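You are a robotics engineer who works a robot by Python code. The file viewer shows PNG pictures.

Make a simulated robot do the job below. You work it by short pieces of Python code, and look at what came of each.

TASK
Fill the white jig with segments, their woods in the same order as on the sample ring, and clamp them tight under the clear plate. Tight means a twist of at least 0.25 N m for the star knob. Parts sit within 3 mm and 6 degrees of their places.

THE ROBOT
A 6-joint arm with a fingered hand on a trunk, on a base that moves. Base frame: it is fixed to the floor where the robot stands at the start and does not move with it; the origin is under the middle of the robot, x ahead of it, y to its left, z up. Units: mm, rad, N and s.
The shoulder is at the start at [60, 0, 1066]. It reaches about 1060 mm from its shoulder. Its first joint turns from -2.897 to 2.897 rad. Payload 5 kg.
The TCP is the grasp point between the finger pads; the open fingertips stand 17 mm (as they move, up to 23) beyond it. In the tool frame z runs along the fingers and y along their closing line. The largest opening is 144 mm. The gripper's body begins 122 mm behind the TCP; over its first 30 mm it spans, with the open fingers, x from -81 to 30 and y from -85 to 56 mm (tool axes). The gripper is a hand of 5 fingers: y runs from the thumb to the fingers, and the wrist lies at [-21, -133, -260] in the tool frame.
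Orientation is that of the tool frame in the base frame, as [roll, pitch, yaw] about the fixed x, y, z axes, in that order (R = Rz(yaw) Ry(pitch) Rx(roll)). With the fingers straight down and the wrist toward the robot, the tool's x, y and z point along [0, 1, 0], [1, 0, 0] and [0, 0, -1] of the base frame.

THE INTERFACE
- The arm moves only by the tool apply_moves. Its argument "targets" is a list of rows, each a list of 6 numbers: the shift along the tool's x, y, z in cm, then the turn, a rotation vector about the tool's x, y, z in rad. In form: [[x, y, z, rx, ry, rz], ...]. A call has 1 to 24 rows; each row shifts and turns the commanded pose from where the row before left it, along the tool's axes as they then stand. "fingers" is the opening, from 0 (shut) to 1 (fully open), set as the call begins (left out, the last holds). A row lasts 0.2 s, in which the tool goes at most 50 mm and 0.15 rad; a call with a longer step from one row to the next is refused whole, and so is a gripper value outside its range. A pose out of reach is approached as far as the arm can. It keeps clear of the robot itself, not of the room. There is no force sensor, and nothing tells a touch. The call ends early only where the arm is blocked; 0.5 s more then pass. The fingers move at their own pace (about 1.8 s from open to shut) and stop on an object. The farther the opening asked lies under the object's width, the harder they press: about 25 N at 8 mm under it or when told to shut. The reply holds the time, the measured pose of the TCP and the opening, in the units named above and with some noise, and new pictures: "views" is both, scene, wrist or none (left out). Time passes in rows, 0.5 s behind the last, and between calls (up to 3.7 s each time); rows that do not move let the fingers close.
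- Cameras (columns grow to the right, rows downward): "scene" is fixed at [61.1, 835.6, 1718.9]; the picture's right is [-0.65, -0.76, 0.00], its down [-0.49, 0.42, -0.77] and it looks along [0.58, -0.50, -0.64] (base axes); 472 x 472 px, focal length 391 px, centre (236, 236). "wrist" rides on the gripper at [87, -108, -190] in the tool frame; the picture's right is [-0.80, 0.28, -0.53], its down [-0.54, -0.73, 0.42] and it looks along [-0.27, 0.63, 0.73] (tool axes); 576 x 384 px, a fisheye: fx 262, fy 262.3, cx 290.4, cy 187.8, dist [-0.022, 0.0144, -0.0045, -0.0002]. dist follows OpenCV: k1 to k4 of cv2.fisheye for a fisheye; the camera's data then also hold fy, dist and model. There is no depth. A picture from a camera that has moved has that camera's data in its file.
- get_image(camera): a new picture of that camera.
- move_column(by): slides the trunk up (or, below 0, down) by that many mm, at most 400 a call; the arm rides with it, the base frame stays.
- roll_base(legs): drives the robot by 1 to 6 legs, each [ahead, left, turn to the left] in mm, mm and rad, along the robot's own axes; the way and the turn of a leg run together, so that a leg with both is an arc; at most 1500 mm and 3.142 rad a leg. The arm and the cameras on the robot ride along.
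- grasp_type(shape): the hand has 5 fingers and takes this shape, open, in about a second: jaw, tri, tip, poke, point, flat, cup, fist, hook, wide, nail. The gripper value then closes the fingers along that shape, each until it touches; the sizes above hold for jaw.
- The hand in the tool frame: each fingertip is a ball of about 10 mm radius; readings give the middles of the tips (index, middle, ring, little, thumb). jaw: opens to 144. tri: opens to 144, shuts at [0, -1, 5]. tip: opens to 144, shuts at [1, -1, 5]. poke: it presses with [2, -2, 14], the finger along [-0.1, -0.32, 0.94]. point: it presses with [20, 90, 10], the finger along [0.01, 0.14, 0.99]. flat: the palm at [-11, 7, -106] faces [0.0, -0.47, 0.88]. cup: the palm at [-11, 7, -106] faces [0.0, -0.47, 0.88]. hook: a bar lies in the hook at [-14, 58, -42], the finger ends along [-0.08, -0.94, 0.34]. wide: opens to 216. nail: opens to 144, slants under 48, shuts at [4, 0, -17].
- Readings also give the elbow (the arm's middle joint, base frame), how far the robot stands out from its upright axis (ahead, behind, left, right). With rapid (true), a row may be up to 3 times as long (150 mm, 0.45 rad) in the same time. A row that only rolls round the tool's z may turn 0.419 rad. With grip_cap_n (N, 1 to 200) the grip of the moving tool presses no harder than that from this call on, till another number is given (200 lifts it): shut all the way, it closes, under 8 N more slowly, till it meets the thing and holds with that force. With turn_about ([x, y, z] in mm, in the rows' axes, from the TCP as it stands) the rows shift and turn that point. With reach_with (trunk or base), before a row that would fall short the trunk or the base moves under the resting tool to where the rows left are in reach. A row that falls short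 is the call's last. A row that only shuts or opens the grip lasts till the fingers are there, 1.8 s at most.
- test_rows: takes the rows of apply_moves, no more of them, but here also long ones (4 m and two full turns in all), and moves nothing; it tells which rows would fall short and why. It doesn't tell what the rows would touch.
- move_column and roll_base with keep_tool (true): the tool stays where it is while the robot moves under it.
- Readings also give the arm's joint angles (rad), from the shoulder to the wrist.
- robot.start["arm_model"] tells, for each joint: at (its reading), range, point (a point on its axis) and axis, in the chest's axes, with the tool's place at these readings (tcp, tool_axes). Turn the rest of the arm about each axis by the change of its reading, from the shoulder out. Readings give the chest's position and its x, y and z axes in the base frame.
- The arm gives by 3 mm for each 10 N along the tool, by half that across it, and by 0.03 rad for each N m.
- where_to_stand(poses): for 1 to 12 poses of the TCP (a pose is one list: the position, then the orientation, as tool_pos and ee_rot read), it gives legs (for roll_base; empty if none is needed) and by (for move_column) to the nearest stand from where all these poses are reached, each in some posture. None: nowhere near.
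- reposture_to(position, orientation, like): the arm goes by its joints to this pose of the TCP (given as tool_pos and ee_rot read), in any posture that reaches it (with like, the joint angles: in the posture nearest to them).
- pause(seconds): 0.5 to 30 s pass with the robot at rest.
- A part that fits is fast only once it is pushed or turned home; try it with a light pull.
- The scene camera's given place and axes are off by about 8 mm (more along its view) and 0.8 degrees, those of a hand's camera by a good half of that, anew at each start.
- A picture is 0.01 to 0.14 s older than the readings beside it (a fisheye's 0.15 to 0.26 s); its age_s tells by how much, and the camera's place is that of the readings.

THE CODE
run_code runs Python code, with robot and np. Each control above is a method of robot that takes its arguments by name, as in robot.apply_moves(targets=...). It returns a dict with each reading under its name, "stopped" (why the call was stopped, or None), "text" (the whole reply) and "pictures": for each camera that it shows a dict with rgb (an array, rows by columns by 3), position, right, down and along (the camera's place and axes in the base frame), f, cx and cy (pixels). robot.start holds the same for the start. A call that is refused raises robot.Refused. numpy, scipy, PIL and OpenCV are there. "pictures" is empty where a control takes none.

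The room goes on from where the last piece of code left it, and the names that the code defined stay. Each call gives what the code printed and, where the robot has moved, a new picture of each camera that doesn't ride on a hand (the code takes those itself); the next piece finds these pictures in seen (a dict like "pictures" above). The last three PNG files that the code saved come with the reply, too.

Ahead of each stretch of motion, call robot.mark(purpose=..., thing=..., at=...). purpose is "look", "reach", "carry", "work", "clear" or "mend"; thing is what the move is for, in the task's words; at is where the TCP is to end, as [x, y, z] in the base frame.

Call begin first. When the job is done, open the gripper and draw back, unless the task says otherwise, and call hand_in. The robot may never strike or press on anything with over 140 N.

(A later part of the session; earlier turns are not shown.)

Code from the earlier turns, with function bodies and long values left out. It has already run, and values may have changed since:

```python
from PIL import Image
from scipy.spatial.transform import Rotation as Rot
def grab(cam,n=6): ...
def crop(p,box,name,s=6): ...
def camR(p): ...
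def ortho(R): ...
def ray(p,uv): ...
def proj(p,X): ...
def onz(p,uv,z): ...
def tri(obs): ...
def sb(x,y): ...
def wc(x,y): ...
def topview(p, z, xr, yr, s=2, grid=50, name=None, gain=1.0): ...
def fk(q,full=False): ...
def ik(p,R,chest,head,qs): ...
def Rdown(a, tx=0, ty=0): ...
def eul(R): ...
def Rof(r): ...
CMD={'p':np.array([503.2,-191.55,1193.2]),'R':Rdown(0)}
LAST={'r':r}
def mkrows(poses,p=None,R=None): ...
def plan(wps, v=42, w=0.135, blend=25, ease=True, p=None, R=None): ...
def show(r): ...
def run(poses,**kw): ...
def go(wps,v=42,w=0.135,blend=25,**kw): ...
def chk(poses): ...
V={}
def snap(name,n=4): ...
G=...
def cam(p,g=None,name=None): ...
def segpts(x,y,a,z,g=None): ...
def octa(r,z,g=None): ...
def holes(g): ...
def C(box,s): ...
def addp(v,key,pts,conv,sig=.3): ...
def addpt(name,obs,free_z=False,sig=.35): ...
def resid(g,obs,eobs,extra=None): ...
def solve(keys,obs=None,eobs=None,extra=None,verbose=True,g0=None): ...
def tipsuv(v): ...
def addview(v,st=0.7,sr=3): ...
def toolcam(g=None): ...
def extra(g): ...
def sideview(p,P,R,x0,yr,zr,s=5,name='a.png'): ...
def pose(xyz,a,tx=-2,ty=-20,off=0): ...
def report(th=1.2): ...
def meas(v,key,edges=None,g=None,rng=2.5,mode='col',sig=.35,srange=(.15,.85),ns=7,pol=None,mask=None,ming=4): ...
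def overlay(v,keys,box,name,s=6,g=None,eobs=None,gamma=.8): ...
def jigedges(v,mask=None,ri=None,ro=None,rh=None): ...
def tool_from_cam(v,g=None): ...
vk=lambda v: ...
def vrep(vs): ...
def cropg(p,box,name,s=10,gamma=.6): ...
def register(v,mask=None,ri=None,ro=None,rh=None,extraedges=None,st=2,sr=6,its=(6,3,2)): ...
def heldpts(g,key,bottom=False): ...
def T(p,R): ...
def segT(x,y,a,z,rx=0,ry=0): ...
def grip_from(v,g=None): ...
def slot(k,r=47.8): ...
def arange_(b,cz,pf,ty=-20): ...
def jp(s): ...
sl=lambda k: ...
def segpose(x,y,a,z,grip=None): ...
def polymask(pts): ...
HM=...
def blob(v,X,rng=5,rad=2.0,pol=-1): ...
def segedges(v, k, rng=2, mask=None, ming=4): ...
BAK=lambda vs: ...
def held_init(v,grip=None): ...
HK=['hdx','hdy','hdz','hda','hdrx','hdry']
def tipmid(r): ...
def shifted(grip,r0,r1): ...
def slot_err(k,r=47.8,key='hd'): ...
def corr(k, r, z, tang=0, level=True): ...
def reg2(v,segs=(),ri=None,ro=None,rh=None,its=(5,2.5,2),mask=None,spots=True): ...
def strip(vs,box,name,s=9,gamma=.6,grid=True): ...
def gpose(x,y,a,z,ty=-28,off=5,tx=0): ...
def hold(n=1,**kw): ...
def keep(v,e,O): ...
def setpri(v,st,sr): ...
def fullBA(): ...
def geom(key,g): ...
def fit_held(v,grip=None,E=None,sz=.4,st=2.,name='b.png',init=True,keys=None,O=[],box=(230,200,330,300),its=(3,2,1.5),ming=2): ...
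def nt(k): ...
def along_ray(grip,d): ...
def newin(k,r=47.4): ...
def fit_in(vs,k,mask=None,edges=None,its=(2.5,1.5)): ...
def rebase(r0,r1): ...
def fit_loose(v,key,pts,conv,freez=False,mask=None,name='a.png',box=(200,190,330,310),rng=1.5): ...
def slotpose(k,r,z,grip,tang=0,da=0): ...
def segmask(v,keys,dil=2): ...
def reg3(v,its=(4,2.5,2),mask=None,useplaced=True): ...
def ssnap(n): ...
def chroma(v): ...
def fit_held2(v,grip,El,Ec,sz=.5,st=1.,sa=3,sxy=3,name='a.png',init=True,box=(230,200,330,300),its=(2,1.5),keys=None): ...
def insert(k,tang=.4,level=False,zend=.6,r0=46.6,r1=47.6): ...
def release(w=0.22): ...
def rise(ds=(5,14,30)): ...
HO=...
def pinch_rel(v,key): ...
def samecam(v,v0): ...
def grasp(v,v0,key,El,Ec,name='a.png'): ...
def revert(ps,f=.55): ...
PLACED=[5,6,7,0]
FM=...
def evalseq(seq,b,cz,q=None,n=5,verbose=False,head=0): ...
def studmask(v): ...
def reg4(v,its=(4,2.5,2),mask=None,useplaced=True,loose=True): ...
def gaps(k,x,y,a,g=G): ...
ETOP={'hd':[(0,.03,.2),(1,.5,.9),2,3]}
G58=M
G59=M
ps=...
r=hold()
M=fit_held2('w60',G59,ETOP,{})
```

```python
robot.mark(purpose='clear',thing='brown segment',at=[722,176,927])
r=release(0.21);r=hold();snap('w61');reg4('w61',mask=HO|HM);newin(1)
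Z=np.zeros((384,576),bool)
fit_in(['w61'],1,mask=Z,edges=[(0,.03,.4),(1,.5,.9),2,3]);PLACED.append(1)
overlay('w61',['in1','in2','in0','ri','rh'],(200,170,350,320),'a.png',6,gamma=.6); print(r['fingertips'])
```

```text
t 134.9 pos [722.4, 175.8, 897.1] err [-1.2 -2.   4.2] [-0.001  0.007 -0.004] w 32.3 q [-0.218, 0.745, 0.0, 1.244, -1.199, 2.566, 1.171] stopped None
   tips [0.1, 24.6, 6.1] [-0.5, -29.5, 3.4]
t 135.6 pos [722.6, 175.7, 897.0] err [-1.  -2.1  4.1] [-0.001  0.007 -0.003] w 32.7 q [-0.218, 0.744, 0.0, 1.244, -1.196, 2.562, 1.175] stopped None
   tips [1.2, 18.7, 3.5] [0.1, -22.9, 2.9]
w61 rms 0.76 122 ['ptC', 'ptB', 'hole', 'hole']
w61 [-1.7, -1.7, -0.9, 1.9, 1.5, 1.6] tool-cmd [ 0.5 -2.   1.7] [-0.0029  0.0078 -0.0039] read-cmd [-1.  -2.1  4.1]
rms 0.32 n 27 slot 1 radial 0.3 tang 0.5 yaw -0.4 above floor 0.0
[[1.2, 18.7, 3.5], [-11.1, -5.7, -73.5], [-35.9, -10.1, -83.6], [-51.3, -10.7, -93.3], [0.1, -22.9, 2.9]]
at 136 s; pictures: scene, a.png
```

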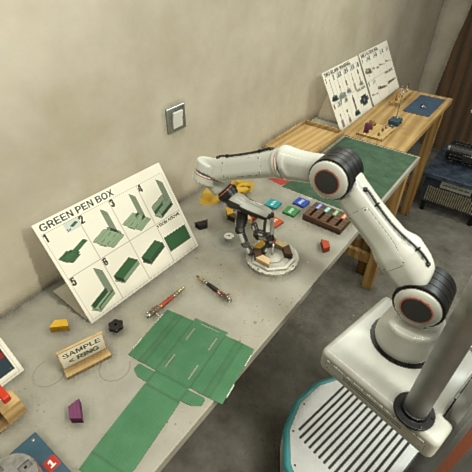

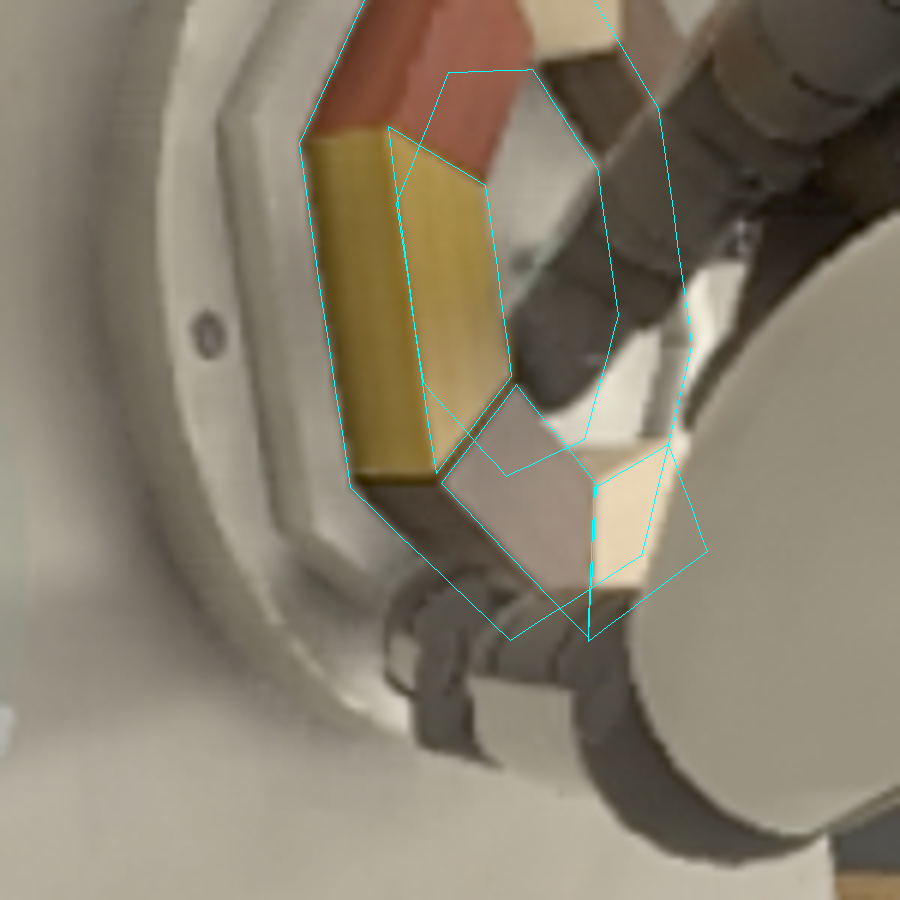

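```python
for i in range(4):
    q=robot.get_image(camera='wrist');print(q.get('time_s'),q.get('gripper_width'),q.get('fingertips'))
snap('w62')
strip(['w60','w61','w62','w53'],(250,200,320,310),'a.png',5)
print(LAST['r']['text'])
```

```text
None None None
None None None
None None None
None None None
time_s: 135.6
tool_pos: [722.6, 175.7, 897.0]
ee_rot: [3.111, 0.511, -0.595]
gripper_width: 32.7
shape: tip
fingertips: [[1.2, 18.7, 3.5], [-11.1, -5.7, -73.5], [-35.9, -10.1, -83.6], [-51.3, -10.7, -93.3], [0.1, -22.9, 2.9]]
joint angles: [-0.218, 0.744, 0.0, 1.244, -1.196, 2.562, 1.175]
elbow: [506.5, 143.4, 1262.7]
joints allow a turn about the tool's z of: [0.175, -4.014]
trunk travel left (down, up): [-437.0, 153.0]
robot x, y, heading: [182.5, 85.8, 0.002]
stands out: [774.0, 319.0, 319.0, 319.0]
chest position: [186.5, 86.9, 1027.8]
chest axes: [[1.0, 0.0039, -0.0014], [-0.0039, 1.0, -0.0008], [0.0014, 0.0008, 1.0]]
at 136 s; pictures: a.png
```

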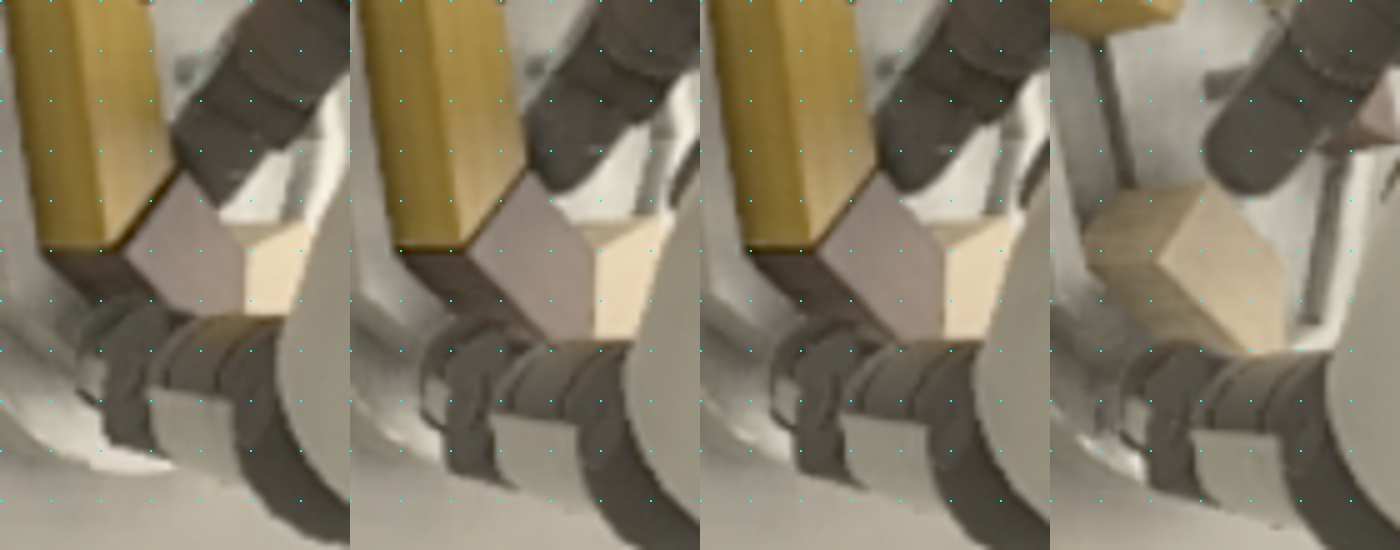

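```python
fit_in(['w61'],2,mask=Z,edges=[(1,.5,.9),2]) if False else None
ps=rise((5,14,30))
r=run(ps)
k='red2';a=(G[k+'a']+360)%360-180;print(G[k+'x'],G[k+'y'],a)
BIAS=np.array([-.8,-.8,2.6])
hv=gpose(G[k+'x'],G[k+'y'],a,G['zt']+17+22)
up=(CMD['p']+[0,0,42],CMD['R'])
mid=(np.array([655,50,962.]),hv[1])
m2=gpose(G[k+'x']+3,G[k+'y']+6,a,G['zt']+17+55)
ps2=plan([up,mid,m2,hv],w=.14,blend=20)
chk(ps2); print([p.round(0) for p,_ in ps2])
snap('w63');cropg(V['w63'],(170,150,410,350),'a.png',4)
```

```text
t 137.4 pos [721.0, 175.2, 926.0] err [-2.6 -2.6  3.1] [-0.001  0.003 -0.004] w 30.8 q [-0.218, 0.709, 0.0, 1.225, -1.306, 2.688, 1.059] stopped None
   tips [0.5, 25.7, 6.5] [0.1, -26.8, 3.6]
615.5749573402901 -32.3462025909088 -129.73281600769792
rows 9 max dq 0.18 max err 0.0 min|q5| 2.11 end q [ 0.16  0.43  0.    1.72 -1.06  2.11  1.29]
[array([724., 178., 946.]), array([715., 161., 965.]), array([696., 126., 964.]), array([678.,  93., 963.]), array([660.,  59., 962.]), array([646.,  26., 953.]), array([632., -10., 940.]), array([623., -33., 918.]), array([622., -37., 900.])]
at 137 s; pictures: scene, a.png
```

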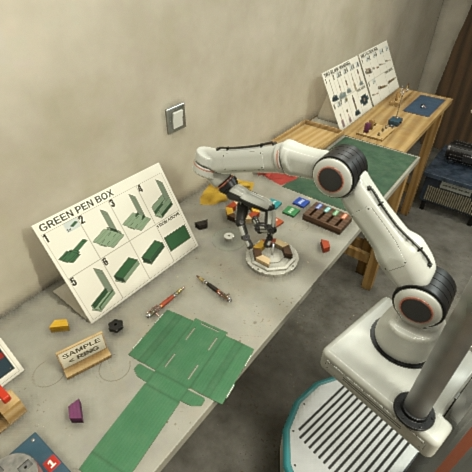

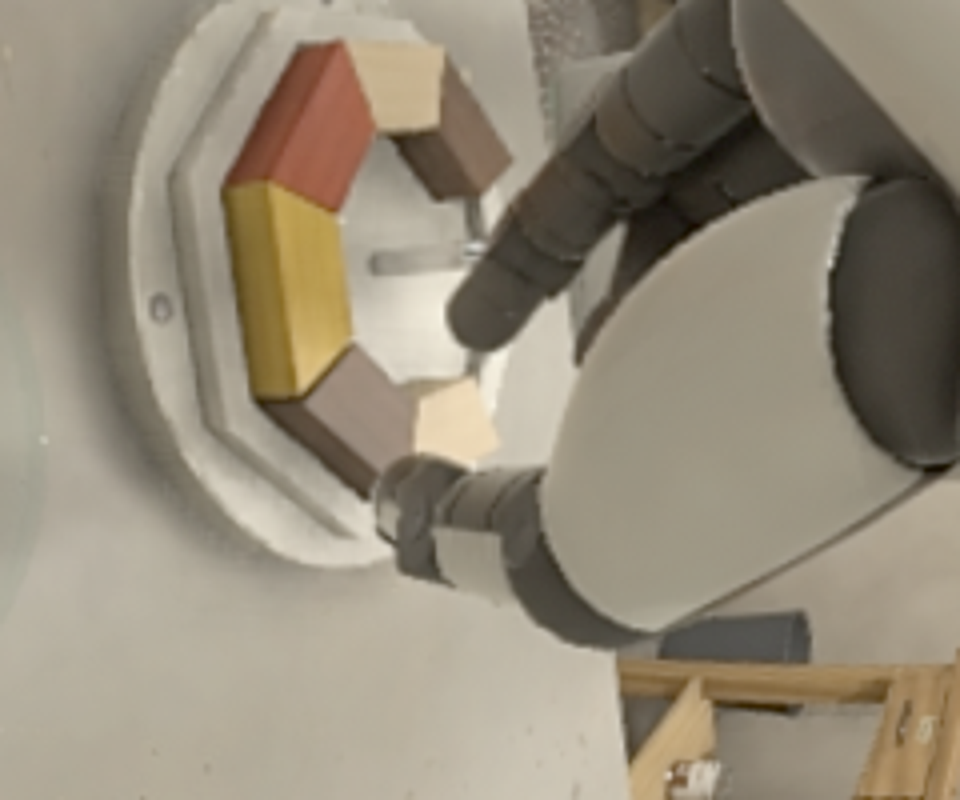

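```python
robot.mark(purpose='reach',thing='red segment',at=[622,-37,878])
r=run(ps2,fingers=0.30);r=hold();snap('w64');addview('w64',2,6)
Image.fromarray(V['w64']['rgb']).resize((1152,768),Image.BICUBIC).save('b.png')
R2old=[G['red2'+c] for c in 'xya']
O,e=fit_loose('w64','red2',{},None,mask=FM)
pinch_rel('w64','red2'); P,R=tool_from_cam('w64'); print(P-CMD['p'],Rot.from_matrix(R@CMD['R'].T).as_rotvec());print(R2old)
```

```text
t 140.4 pos [618.7, -36.0, 902.7] err [-2.8  0.6  2.7] [-0.003  0.003 -0.005] w 41.9 q [0.166, 0.421, 0.0, 1.73, -1.066, 2.122, 1.292] stopped None
   tips [0.0, 31.0, 6.6] [0.7, -33.1, 3.9]
t 140.7 pos [619.0, -35.8, 902.7] err [-2.5  0.8  2.7] [-0.003  0.003 -0.005] w 41.9 q [0.166, 0.422, 0.0, 1.728, -1.066, 2.122, 1.29] stopped None
   tips [0.0, 31.0, 6.6] [0.7, -33.1, 3.9]
rms 0.44 n 35 red2x=615.8(1.7) red2y=-30.3(0.3) red2a=49.8(0.9) zt=859.6(1.4)
rms 0.46 n 35 red2x=615.1(0.2) red2y=-30.2(0.2) red2a=49.8(0.9)
index n -30.4 t -3.4 z 37.1 | thumb n 33.7 t -5.1 z 39.0 | 
[-1.14403475  2.71595631  1.94569424] [-0.00293309  0.00210383 -0.00575919]
[np.float64(615.5749573402901), np.float64(-32.3462025909088), np.float64(50.26718399230209)]
at 141 s; pictures: scene, b.png, a.png
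```

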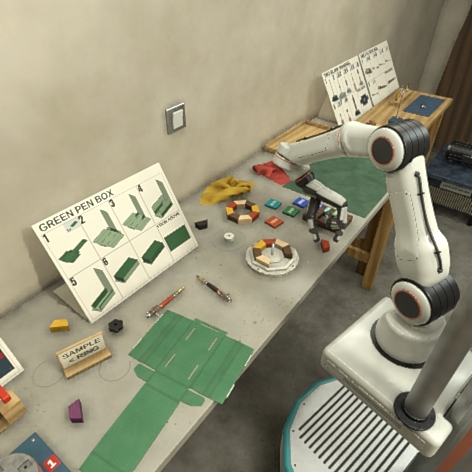

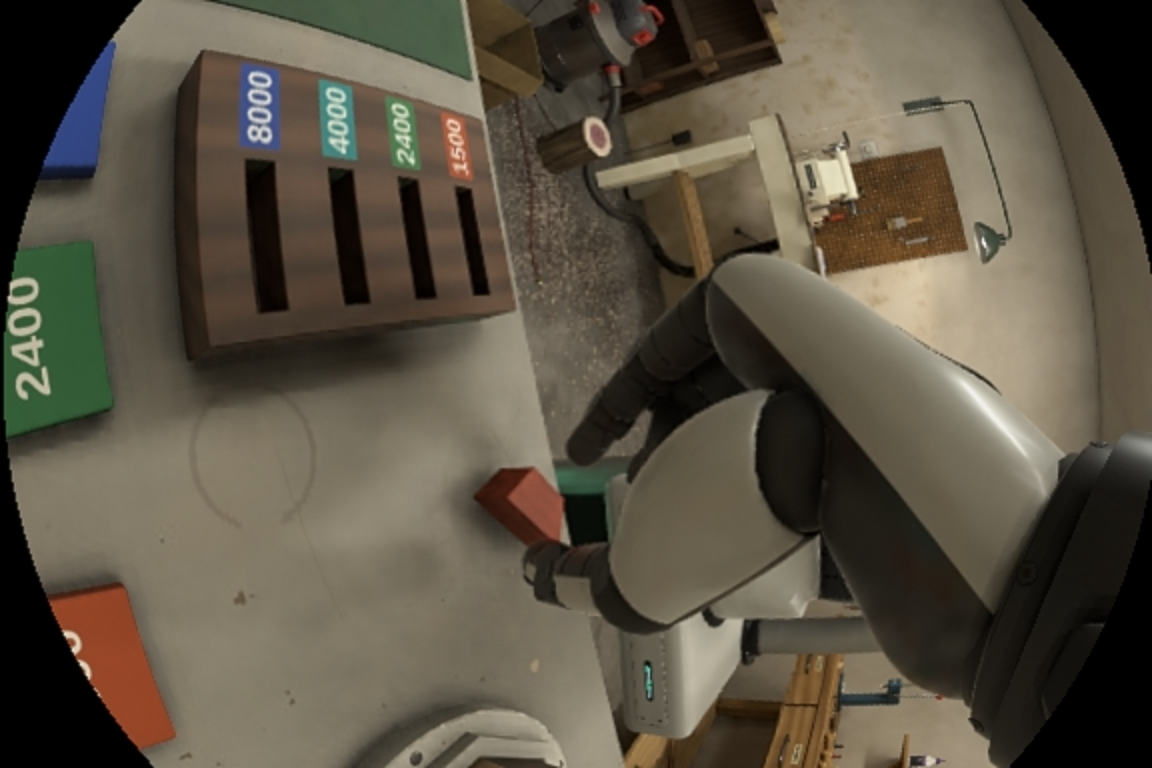

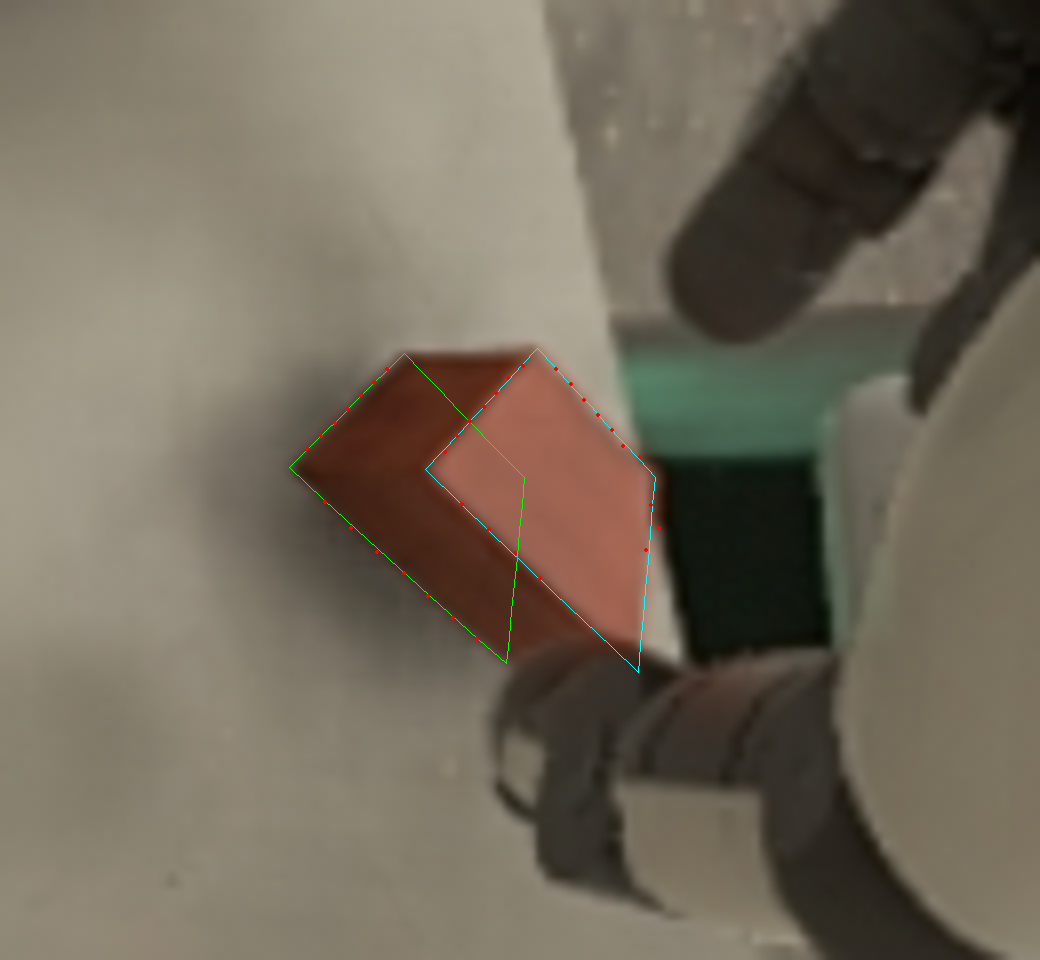

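```python
a=np.radians(G['red2a']);n=np.array([np.cos(a),np.sin(a),0]);t=np.array([-n[1],n[0],0])
tg=(CMD['p']-2.0*n-.5*t+[0,0,-21.6],CMD['R'])
r=run([(tg[0]+[0,0,10],tg[1]),(tg[0]+[0,0,2],tg[1]),tg]);r=hold();snap('w65');addview('w65',2,6)
for rg in (3,2,1.5):
    e=segedges('w65','red2',rg,FM,ming=2.5);solve(vk('w65'),[],e,verbose=False)
vrep(['w65']);pinch_rel('w65','red2');overlay('w65',['red2','red2_b'],(200,190,330,310),'a.png',8,eobs=e,gamma=.6)
ssnap('s65');crop(V['s65'],(235,225,310,285),'b.png',12)
```

```text
t 141.6 pos [616.8, -39.6, 880.9] err [-3.8 -1.2  2.5] [-0.     0.006 -0.004] w 41.9 q [0.171, 0.45, 0.0, 1.745, -1.03, 2.056, 1.337] stopped None
   tips [0.0, 31.0, 6.6] [0.7, -33.1, 3.9]
t 141.9 pos [617.0, -39.6, 881.2] err [-3.6 -1.2  2.8] [-0.002  0.004 -0.004] w 41.9 q [0.171, 0.449, 0.0, 1.745, -1.03, 2.056, 1.339] stopped None
   tips [0.0, 31.0, 6.6] [0.7, -33.1, 3.9]
w65 [-0.6, 1.0, 0.8, -2.7, -0.5, 0.5] tool-cmd [-2.   2.   1.9] [-0.0002  0.0034 -0.0073] read-cmd [-3.6 -1.2  2.8]
index n -33.5 t -3.6 z 15.5 | thumb n 30.6 t -5.4 z 17.4 |
at 142 s; pictures: scene, a.png, b.png
```

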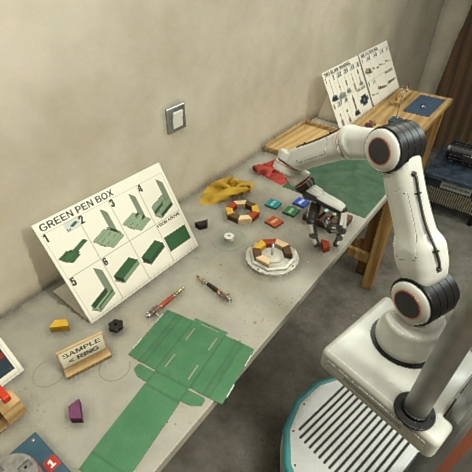

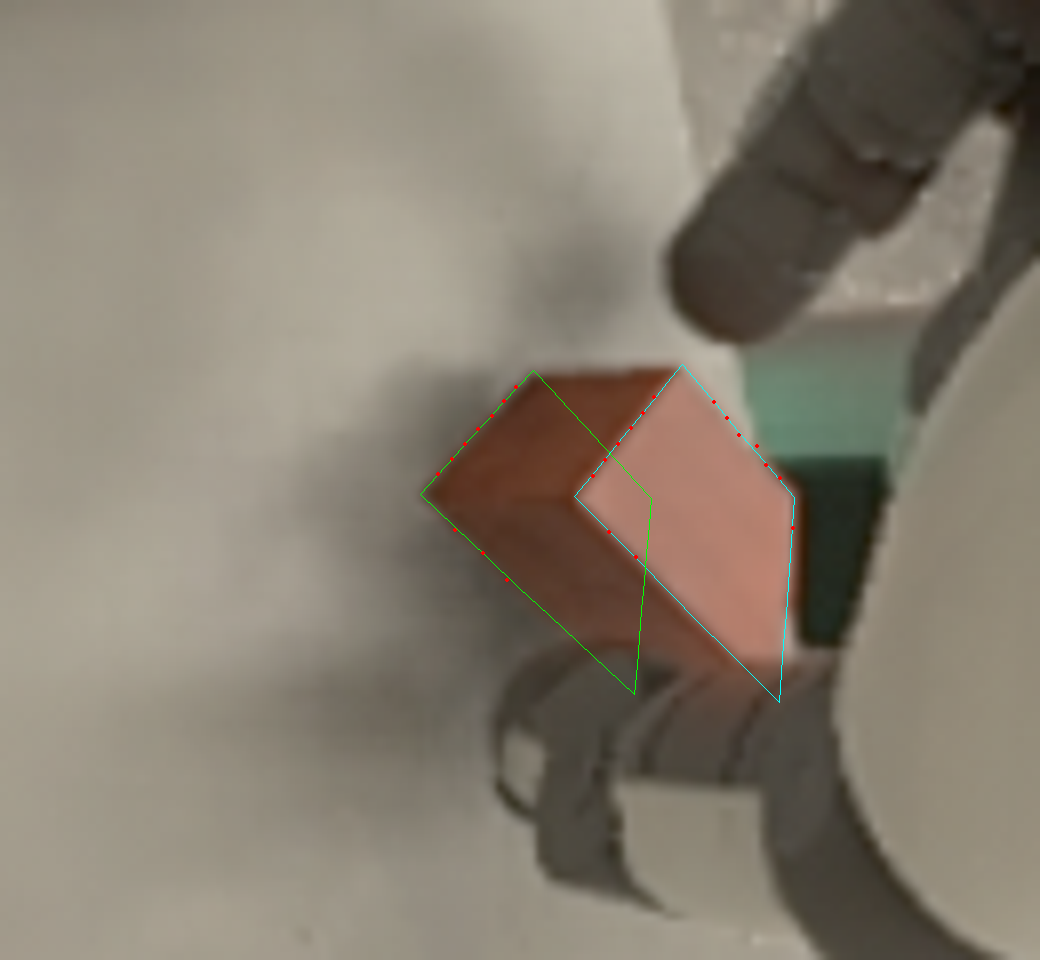

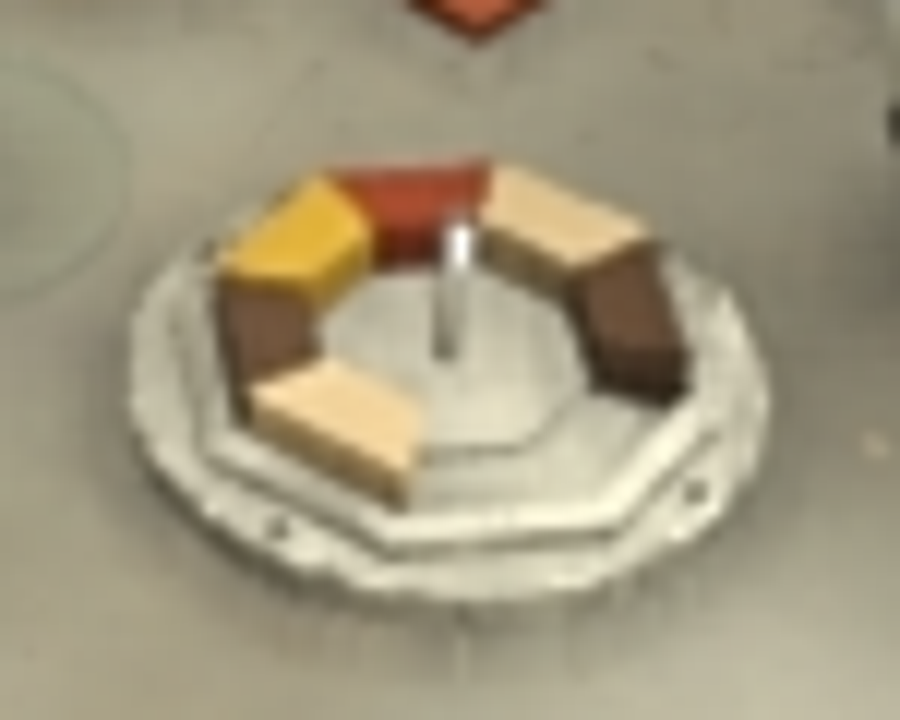

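```python
g0=dict(G)
for k in (2,5): fit_in(['s56'],k,its=(1.5,1.)); A=[G['in%d%s'%(k,c)] for c in 'xya']; fit_in(['s65'],k,its=(1.5,1.)); print('  moved',np.round([G['in%d%s'%(k,c)]-a_ for c,a_ in zip('xya',A)],1)); g0.update({'in%d%s'%(k,c):g0['in%d%s'%(k,c)]+(G['in%d%s'%(k,c)]-a_) for c,a_ in zip('xya',A)} if k==2 else {})
G.update(g0);slot_err(2,47.4,'in2')
EFULL={'hd':[(0,.03,.2),(1,.5,.9),2,3],'hd_b':[(0,.05,.35),3],'hd_v03':[0,(2,.1,.6)]}
G66=grasp('w66','w65','red2',EFULL,{})
print([round(float(G[k]),1) for k in HK])
```

```text
rms 0.41 n 28 slot 2 radial 1.8 tang -0.7 yaw 0.3 above floor 0.0
rms 0.35 n 28 slot 2 radial 0.6 tang 0.8 yaw -0.3 above floor 0.0
  moved [-1.2 -1.4 -0.6]
rms 0.31 n 28 slot 5 radial -0.3 tang -2.1 yaw 0.6 above floor 0.0
rms 0.44 n 28 slot 5 radial 0.1 tang -2.1 yaw -0.3 above floor 0.0
  moved [-0.2 -0.4 -0.9]
slot 2 radial -0.4 tang 0.6 yaw 0.5 above floor 0.0
t 143.2 pos [617.1, -39.7, 881.2] err [-3.5 -1.3  2.8] [-0.002  0.004 -0.004] w 21.5 q [0.171, 0.449, 0.0, 1.745, -1.03, 2.056, 1.339] stopped None
   tips [0.8, 19.2, 5.0] [0.6, -19.9, 3.3]
t 143.9 pos [617.1, -39.7, 881.2] err [-3.5 -1.3  2.8] [-0.002  0.004 -0.004] w 21.5 q [0.171, 0.449, 0.0, 1.745, -1.03, 2.056, 1.339] stopped None
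   tips [0.8, 19.2, 5.0] [0.0, -20.4, 3.9]
rms 0.73 n 58 hdx=613.6(0.7) hdy=-32.3(0.2) hdz=859.1(0.4) hda=49.5(0.5) hdrx=-1.2(0.7) hdry=0.6(0.7)
[[ 1.000e-02 -8.800e-01 -4.800e-01 -7.300e-01]
 [-1.000e+00 -1.000e-02 -2.000e-02 -0.000e+00]
 [ 1.000e-02  4.800e-01 -8.800e-01  1.245e+01]
 [ 0.000e+00  0.000e+00  0.000e+00  1.000e+00]] [ 0.4  -0.6   4.45]
[613.6, -32.3, 859.1, 49.5, -1.2, 0.6]
at 144 s; pictures: scene, a.png
```

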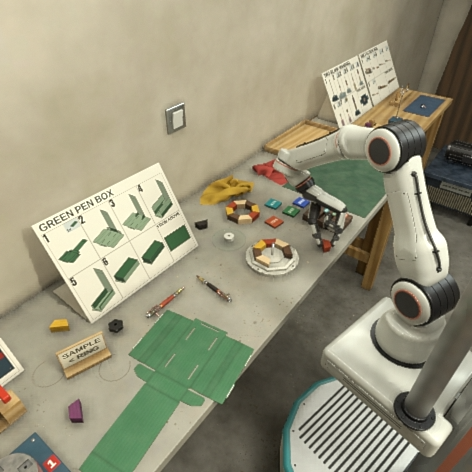

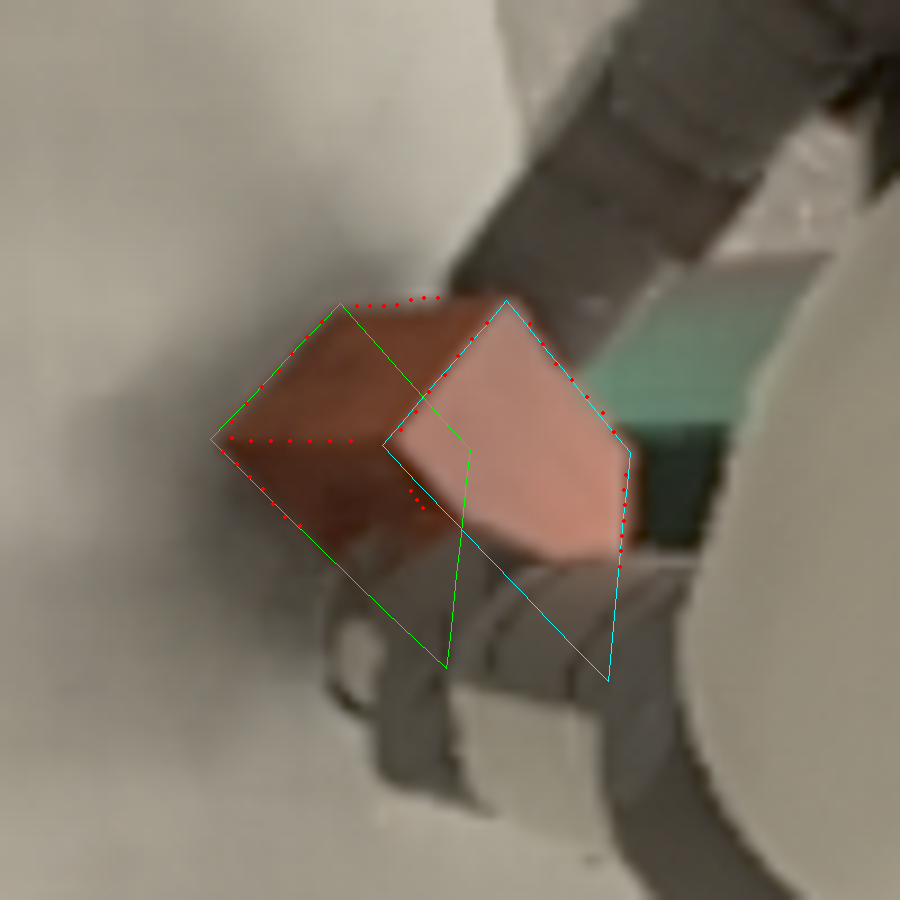

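```python
G['hdx']+=.3;G['hdy']-=.2
G66=fit_held2('w66',None,{'hd':[(1,.5,.9),2,3],'hd_b':[(0,.05,.35),3],'hd_v03':[0,(2,.1,.6)]},{},init=False,its=(1.5,1.2));print(G66.round(2))
BIAS=np.array([.3,-.3,2.7])
hv=slotpose(3,49,897,G66,tang=2.5)
up=(CMD['p']+[0,0,32],CMD['R'])
a0=G['hda']
m1=segpose(615,10,a0+25,912,G66)
m2=segpose(622,105,a0+70,916,G66)
m3=slotpose(3,55,912,G66,tang=6,da=-4)
ps=[(CMD['p']+[0,0,8],CMD['R'])]
ps+=plan([up,m1,m2,m3,hv],p=ps[0][0],R=ps[0][1],w=.142,blend=15)
chk(ps);print([p.round(0) for p,_ in ps])
robot.mark(purpose='carry',thing='red segment',at=[float(x) for x in slotpose(3,47.4,G['zf'],G66)[0]])
r=run(ps);r=hold();snap('w67');reg4('w67');M=fit_held2('w67',G66,EFULL,{});slot_err(3,47.4);print([round(float(G[k]),1) for k in HK],np.array(r['tool_pos'])-CMD['p']);print(M.round(2))
overlay('w67',['hd','ri','ro','rh']+['in%d'%k for k in PLACED],(170,150,410,350),'b.png',4,gamma=.7)
```

```text
rms 0.35 n 55 hdx=613.5(0.7) hdy=-32.3(0.2) hdz=859.1(0.4) hda=49.3(0.5) hdrx=-0.5(0.7) hdry=-0.3(0.7)
[[ 1.000e-02 -8.800e-01 -4.800e-01 -7.900e-01]
 [-1.000e+00 -1.000e-02 -0.000e+00  1.000e-01]
 [-0.000e+00  4.800e-01 -8.800e-01  1.246e+01]
 [ 0.000e+00  0.000e+00  0.000e+00  1.000e+00]]
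rows 15 max dq 0.08 max err 0.0 min|q5| 1.45 end q [-0.6   0.12  0.    2.12 -1.26  1.45  1.01]
[array([621., -38., 886.]), array([621., -37., 907.]), array([621., -24., 917.]), array([621.,  -9., 923.]), array([621.,   6., 929.]), array([622.,  23., 931.]), array([623.,  40., 932.]), array([624.,  58., 932.]), array([625.,  75., 933.]), array([626.,  92., 934.]), array([628., 110., 934.]), array([634., 130., 933.]), array([641., 149., 932.]), array([647., 168., 928.]), array([654., 170., 915.])]
t 147.6 pos [651.1, 171.1, 918.9] err [-2.7  0.9  3.4] [-0.001 -0.002 -0.009] w 19.4 q [-0.604, 0.108, 0.0, 2.114, -1.26, 1.466, 1.005] stopped None
   tips [1.2, 20.1, 6.0] [0.0, -20.4, 3.9]
t 149.0 pos [651.4, 169.5, 919.1] err [-2.4 -0.7  3.6] [ 0.001 -0.003 -0.001] w 20.9 q [-0.6, 0.106, 0.0, 2.117, -1.262, 1.459, 1.002] stopped None
   tips [1.2, 20.1, 6.0] [0.0, -20.4, 3.9]
w67 rms 0.77 114 ['ptJ', 'ptB', 'hole', 'hole']
w67 [-1.0, 1.3, 0.9, -0.2, 2.9, 1.2] tool-cmd [-0.3  0.6  1.7] [-0.0016 -0.0043 -0.0023] read-cmd [-2.4 -0.7  3.6]
pred [650.0, 165.0, 896.0, 147.2, -0.1, -0.2]
rms 0.45 n 60 hdx=650.1(0.2) hdy=165.7(0.7) hdz=896.1(0.4) hda=145.9(0.6) hdrx=1.2(0.5) hdry=0.6(0.5)
slot 3 radial 2.8 tang 1.5 yaw -1.4 above floor 22.5
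[650.1, 165.7, 896.1, 145.9, 1.2, 0.6] [-2.39813144 -0.65613183  3.64940303]
[[ 0.02 -0.87 -0.49 -0.32]
 [-1.   -0.03  0.02 -0.13]
 [-0.04  0.49 -0.87 12.05]
 [ 0.    0.    0.    1.  ]]
at 149 s; pictures: scene, a.png, b.png
```

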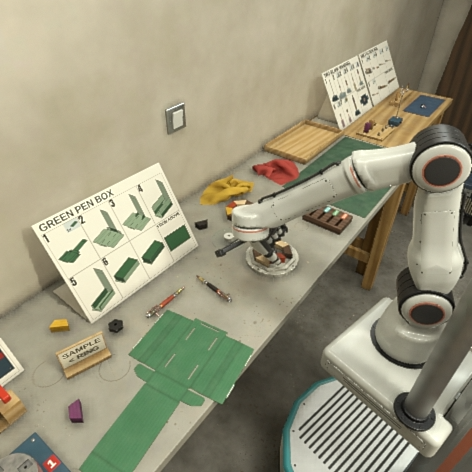

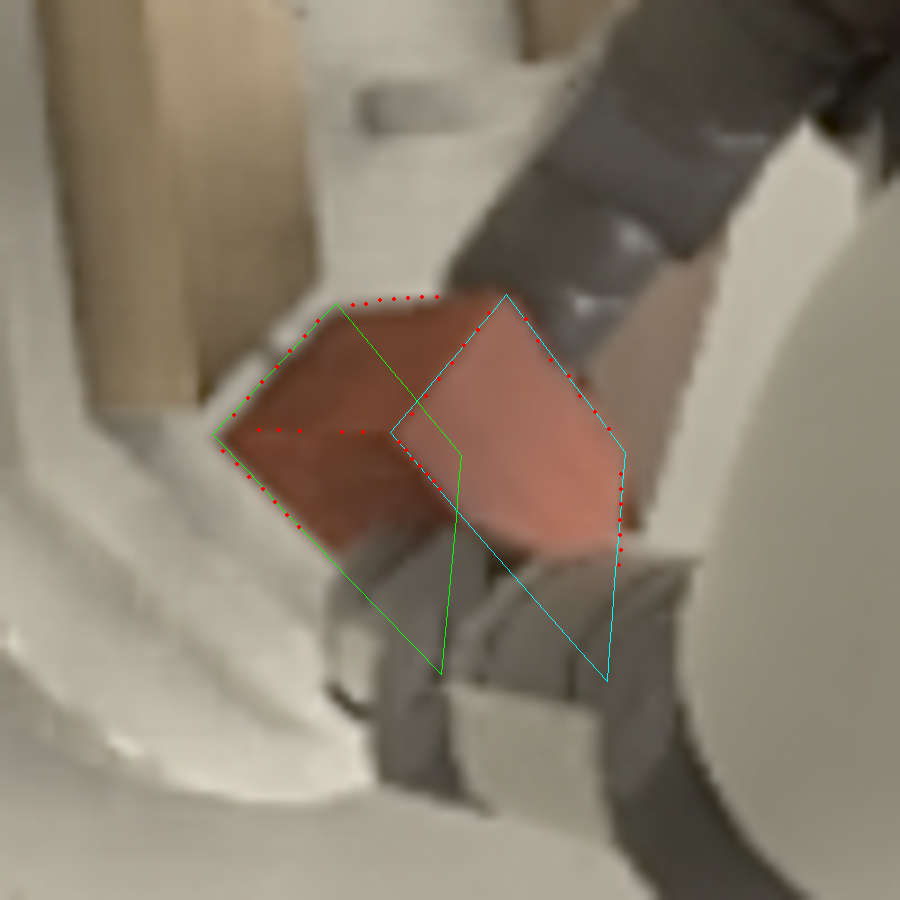

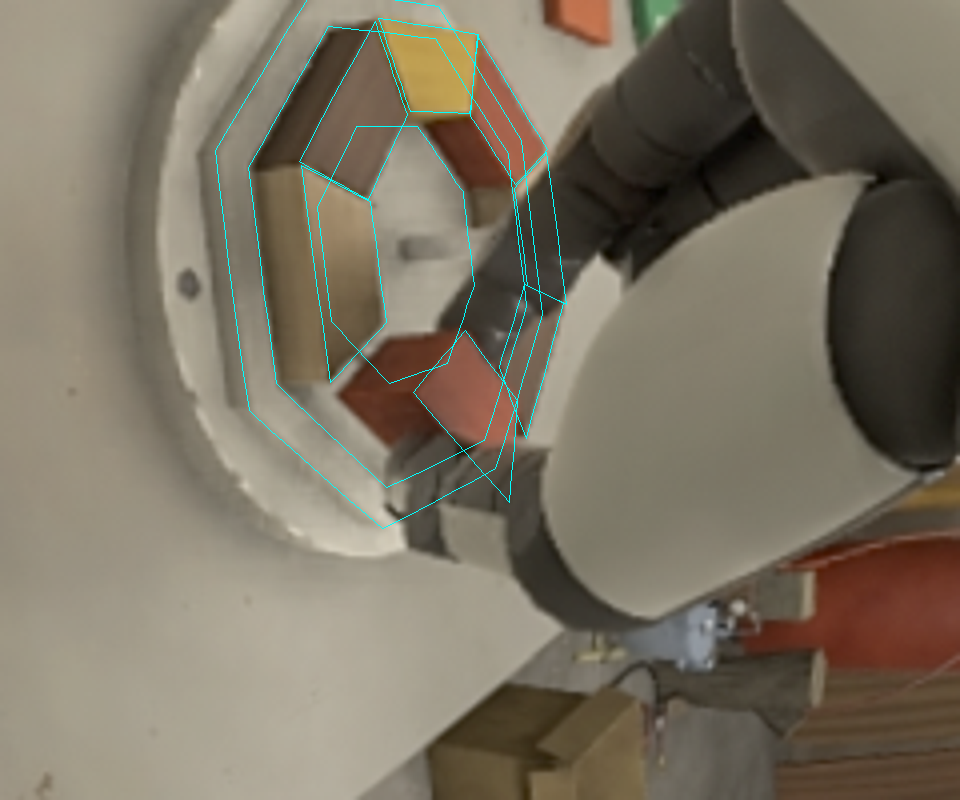

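```python
G67=M
for k in (2,1,0): fit_in(['w67'],k)
MEANERR=np.array([-2.2,-.7,3.8])
ps=revert([corr(3,49,892,tang=2.2,level=False),corr(3,48,885,tang=2,level=False),corr(3,47.2,882.5,tang=1,level=False)])
r=run(ps);r=hold();snap('w68');reg4('w68')
M=fit_held2('w68',G67,{'hd':[(0,.03,.2),(1,.5,.9),2,3],'hd_b':[(0,.05,.35)]},{});slot_err(3,47.4);print([round(float(G[k]),1) for k in HK],np.array(r['tool_pos'])-CMD['p']);print(M.round(2))
```

```text
rms 0.70 n 23 slot 2 radial 0.3 tang 0.5 yaw 0.5 above floor 0.0
rms 1.35 n 28 slot 1 radial 0.4 tang 0.6 yaw 0.1 above floor 0.0
rms 0.93 n 28 slot 0 radial 0.2 tang -1.1 yaw -0.4 above floor 0.0
t 150.0 pos [654.7, 168.9, 904.7] err [-1.7 -0.2  3. ] [ 0.     0.002 -0.008] w 20.0 q [-0.597, 0.127, 0.0, 2.131, -1.265, 1.417, 1.033] stopped None
   tips [1.2, 20.1, 6.0] [0.0, -20.4, 3.9]
t 150.3 pos [654.6, 169.0, 905.0] err [-1.8 -0.1  3.3] [-0.002 -0.003 -0.011] w 20.0 q [-0.599, 0.126, 0.0, 2.131, -1.265, 1.415, 1.033] stopped None
   tips [1.2, 20.1, 6.0] [0.0, -20.4, 3.9]
w68 rms 0.91 100 ['ptJ', 'ptB', 'hole', 'hole']
w68 [-1.1, 0.3, 1.9, 5.4, 2.5, -1.2] tool-cmd [0.5 0.7 2.1] [-0.0034 -0.0061 -0.0052] read-cmd [-1.8 -0.1  3.3]
pred [653.7, 164.6, 882.8, 147.2, 1.1, 0.6]
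rms 0.34 n 41 hdx=653.8(0.3) hdy=164.6(0.8) hdz=882.9(0.5) hda=148.0(0.9) hdrx=1.3(0.5) hdry=0.8(0.6)
slot 3 radial -0.8 tang 0.5 yaw 0.7 above floor 9.3
[653.8, 164.6, 882.9, 148.0, 1.3, 0.8] [-1.78035075 -0.06379631  3.25621328]
[[ 0.   -0.87 -0.49 -0.31]
 [-1.   -0.02  0.03 -0.05]
 [-0.03  0.49 -0.87 12.  ]
 [ 0.    0.    0.    1.  ]]
at 150 s; pictures: scene, a.png
```

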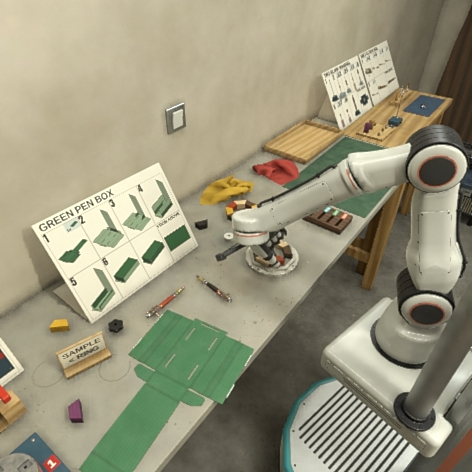

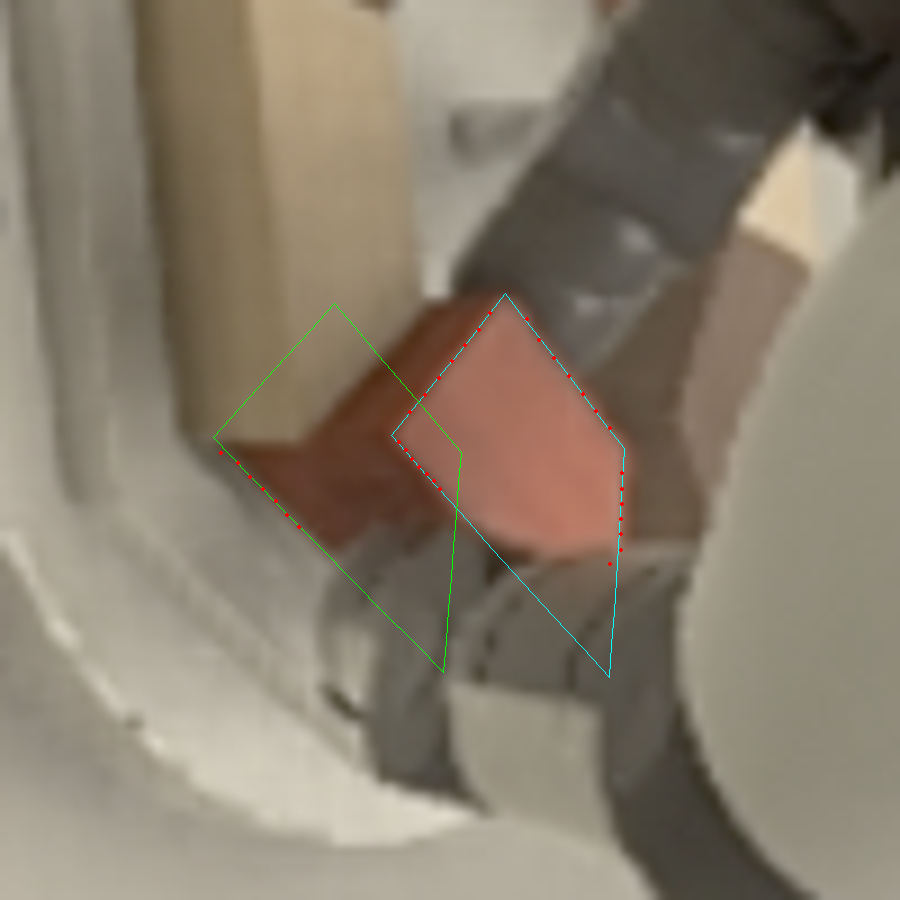

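```python
G68=M
ps=[corr(3,46.8,G['zf']+5,tang=.3,level=False),corr(3,47.6,G['zf']+3.4,tang=-.4,level=False),corr(3,47.7,G['zf']+1.3,tang=-.5,level=False)]
r=run(ps);r=hold();snap('w69');reg4('w69')
M=fit_held2('w69',G68,ETOP,{});slot_err(3,47.4);print([round(float(G[k]),1) for k in HK],np.array(r['tool_pos'])-CMD['p']);print(M.round(2))
```

```text
t 151.2 pos [655.1, 168.0, 897.6] err [-0.9 -2.4  3.8] [-0.001 -0.    -0.006] w 20.0 q [-0.599, 0.141, 0.0, 2.136, -1.265, 1.405, 1.059] stopped None
   tips [1.2, 20.1, 6.0] [0.0, -20.4, 3.9]
t 151.5 pos [655.1, 167.9, 897.6] err [-0.9 -2.5  3.8] [-0.001 -0.    -0.006] w 20.0 q [-0.597, 0.141, 0.0, 2.136, -1.264, 1.405, 1.059] stopped None
   tips [1.2, 20.1, 6.0] [0.0, -20.4, 3.9]
w69 rms 0.9 91 ['ptJ', 'ptB', 'hole', 'hole']
w69 [-0.5, 0.3, 0.1, 3.1, 0.7, 1.2] tool-cmd [ 0.  -0.7  2.3] [-0.0003 -0.0053 -0.0032] read-cmd [-0.9 -2.5  3.8]
pred [652.9, 164.6, 875.1, 147.4, 1.5, 0.9]
rms 0.46 n 34 hdx=652.8(0.3) hdy=164.5(0.8) hdz=875.1(0.5) hda=147.3(1.0) hdrx=1.7(0.5) hdry=0.3(0.8)
slot 3 radial -0.0 tang 1.0 yaw -0.1 above floor 1.5
[652.8, 164.5, 875.1, 147.3, 1.7, 0.3] [-0.91930583 -2.54474129  3.83596304]
[[ 1.00e-02 -8.70e-01 -5.00e-01 -4.20e-01]
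 [-1.00e+00 -2.00e-02  2.00e-02 -7.00e-02]
 [-3.00e-02  5.00e-01 -8.70e-01  1.21e+01]
 [ 0.00e+00  0.00e+00  0.00e+00  1.00e+00]]
at 152 s; pictures: scene, a.png
```

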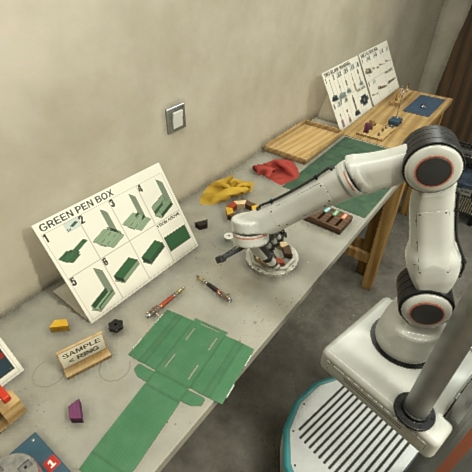

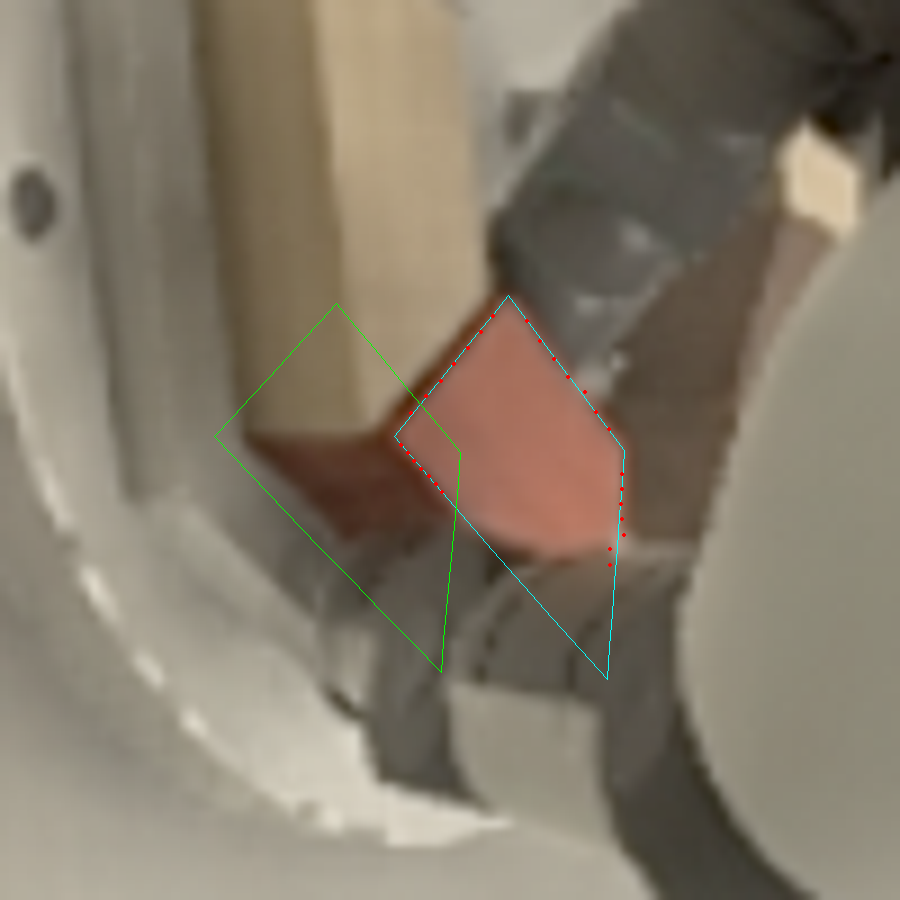

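```python
r=run([corr(3,47.7,G['zf']+.9,tang=-.9,level=False)]);r=hold();snap('w70');reg4('w70')
M=fit_held2('w70',M,ETOP,{});slot_err(3,47.4);print([round(float(G[k]),1) for k in HK],np.array(r['tool_pos'])-CMD['p'])
robot.mark(purpose='clear',thing='red segment',at=[655,170,928])
r=release(0.21);r=hold();snap('w71');reg4('w71',mask=HO|HM,useplaced=False);newin(3)
fit_in(['w71'],3,mask=Z,edges=[(0,.03,.4),(1,.5,.9),2,3]);PLACED.append(3)
for k in (2,1,0): fit_in(['w71'],k)
overlay('w71',['in3','in2','in1','in5','ri','rh'],(200,170,350,320),'a.png',6,gamma=.6); print(r['fingertips'])
```

```text
t 152.0 pos [654.3, 171.2, 897.4] err [-2.5 -1.   4.2] [-0.005 -0.002 -0.006] w 20.0 q [-0.602, 0.147, 0.0, 2.131, -1.265, 1.41, 1.059] stopped None
   tips [1.2, 20.1, 6.0] [0.0, -20.4, 3.9]
t 152.3 pos [654.3, 171.2, 897.4] err [-2.5 -1.   4.2] [-0.005 -0.002 -0.006] w 20.0 q [-0.602, 0.147, 0.0, 2.131, -1.265, 1.41, 1.059] stopped None
   tips [1.2, 20.1, 6.0] [0.0, -20.4, 3.9]
w70 rms 0.88 84 ['ptJ', 'ptB', 'hole', 'hole']
w70 [-0.7, 0.0, 0.4, 3.2, 2.0, 3.4] tool-cmd [-0.5 -0.   2.8] [-0.0042 -0.0068 -0.006 ] read-cmd [-2.5 -1.   4.2]
pred [653.1, 167.0, 874.9, 147.2, 1.5, 0.2]
rms 0.55 n 34 hdx=653.7(0.3) hdy=167.8(0.8) hdz=875.0(0.5) hda=146.6(1.0) hdrx=0.2(0.6) hdry=0.6(0.8)
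slot 3 radial 1.0 tang -2.2 yaw -0.7 above floor 1.4
[653.7, 167.8, 875.0, 146.6, 0.2, 0.6] [-2.46477245 -1.036642    4.20999379]
t 153.5 pos [654.3, 171.3, 897.0] err [-2.5 -0.9  3.8] [ 0.001 -0.002 -0.005] w 30.9 q [-0.602, 0.147, 0.0, 2.131, -1.264, 1.408, 1.059] stopped None
   tips [0.4, 26.0, 6.2] [0.4, -26.5, 4.5]
t 153.9 pos [654.3, 171.3, 897.0] err [-2.5 -0.9  3.8] [ 0.001 -0.002 -0.005] w 31.1 q [-0.602, 0.147, 0.0, 2.131, -1.264, 1.408, 1.059] stopped None
   tips [0.4, 26.0, 6.2] [0.4, -26.5, 4.5]
w71 rms 0.98 24 ['ptJ', 'ptB', 'hole', 'hole']
w71 [-0.9, -0.1, 0.7, 3.2, 2.7, 1.9] tool-cmd [-0.3 -0.1  2.3] [-0.0041 -0.0049 -0.0054] read-cmd [-2.5 -0.9  3.8]
rms 0.83 n 27 slot 3 radial 0.5 tang -1.1 yaw -0.1 above floor 0.0
rms 0.47 n 16 slot 2 radial 0.8 tang -0.3 yaw -0.4 above floor 0.0
rms 1.01 n 28 slot 1 radial 0.5 tang -0.0 yaw 0.4 above floor 0.0
rms 0.90 n 28 slot 0 radial 0.2 tang -0.8 yaw -1.6 above floor 0.0
[[0.4, 26.0, 6.2], [-11.4, -3.6, -83.2], [-35.2, -6.9, -93.0], [-52.7, -7.4, -99.9], [0.4, -26.5, 4.5]]
at 154 s; pictures: scene, a.png
```

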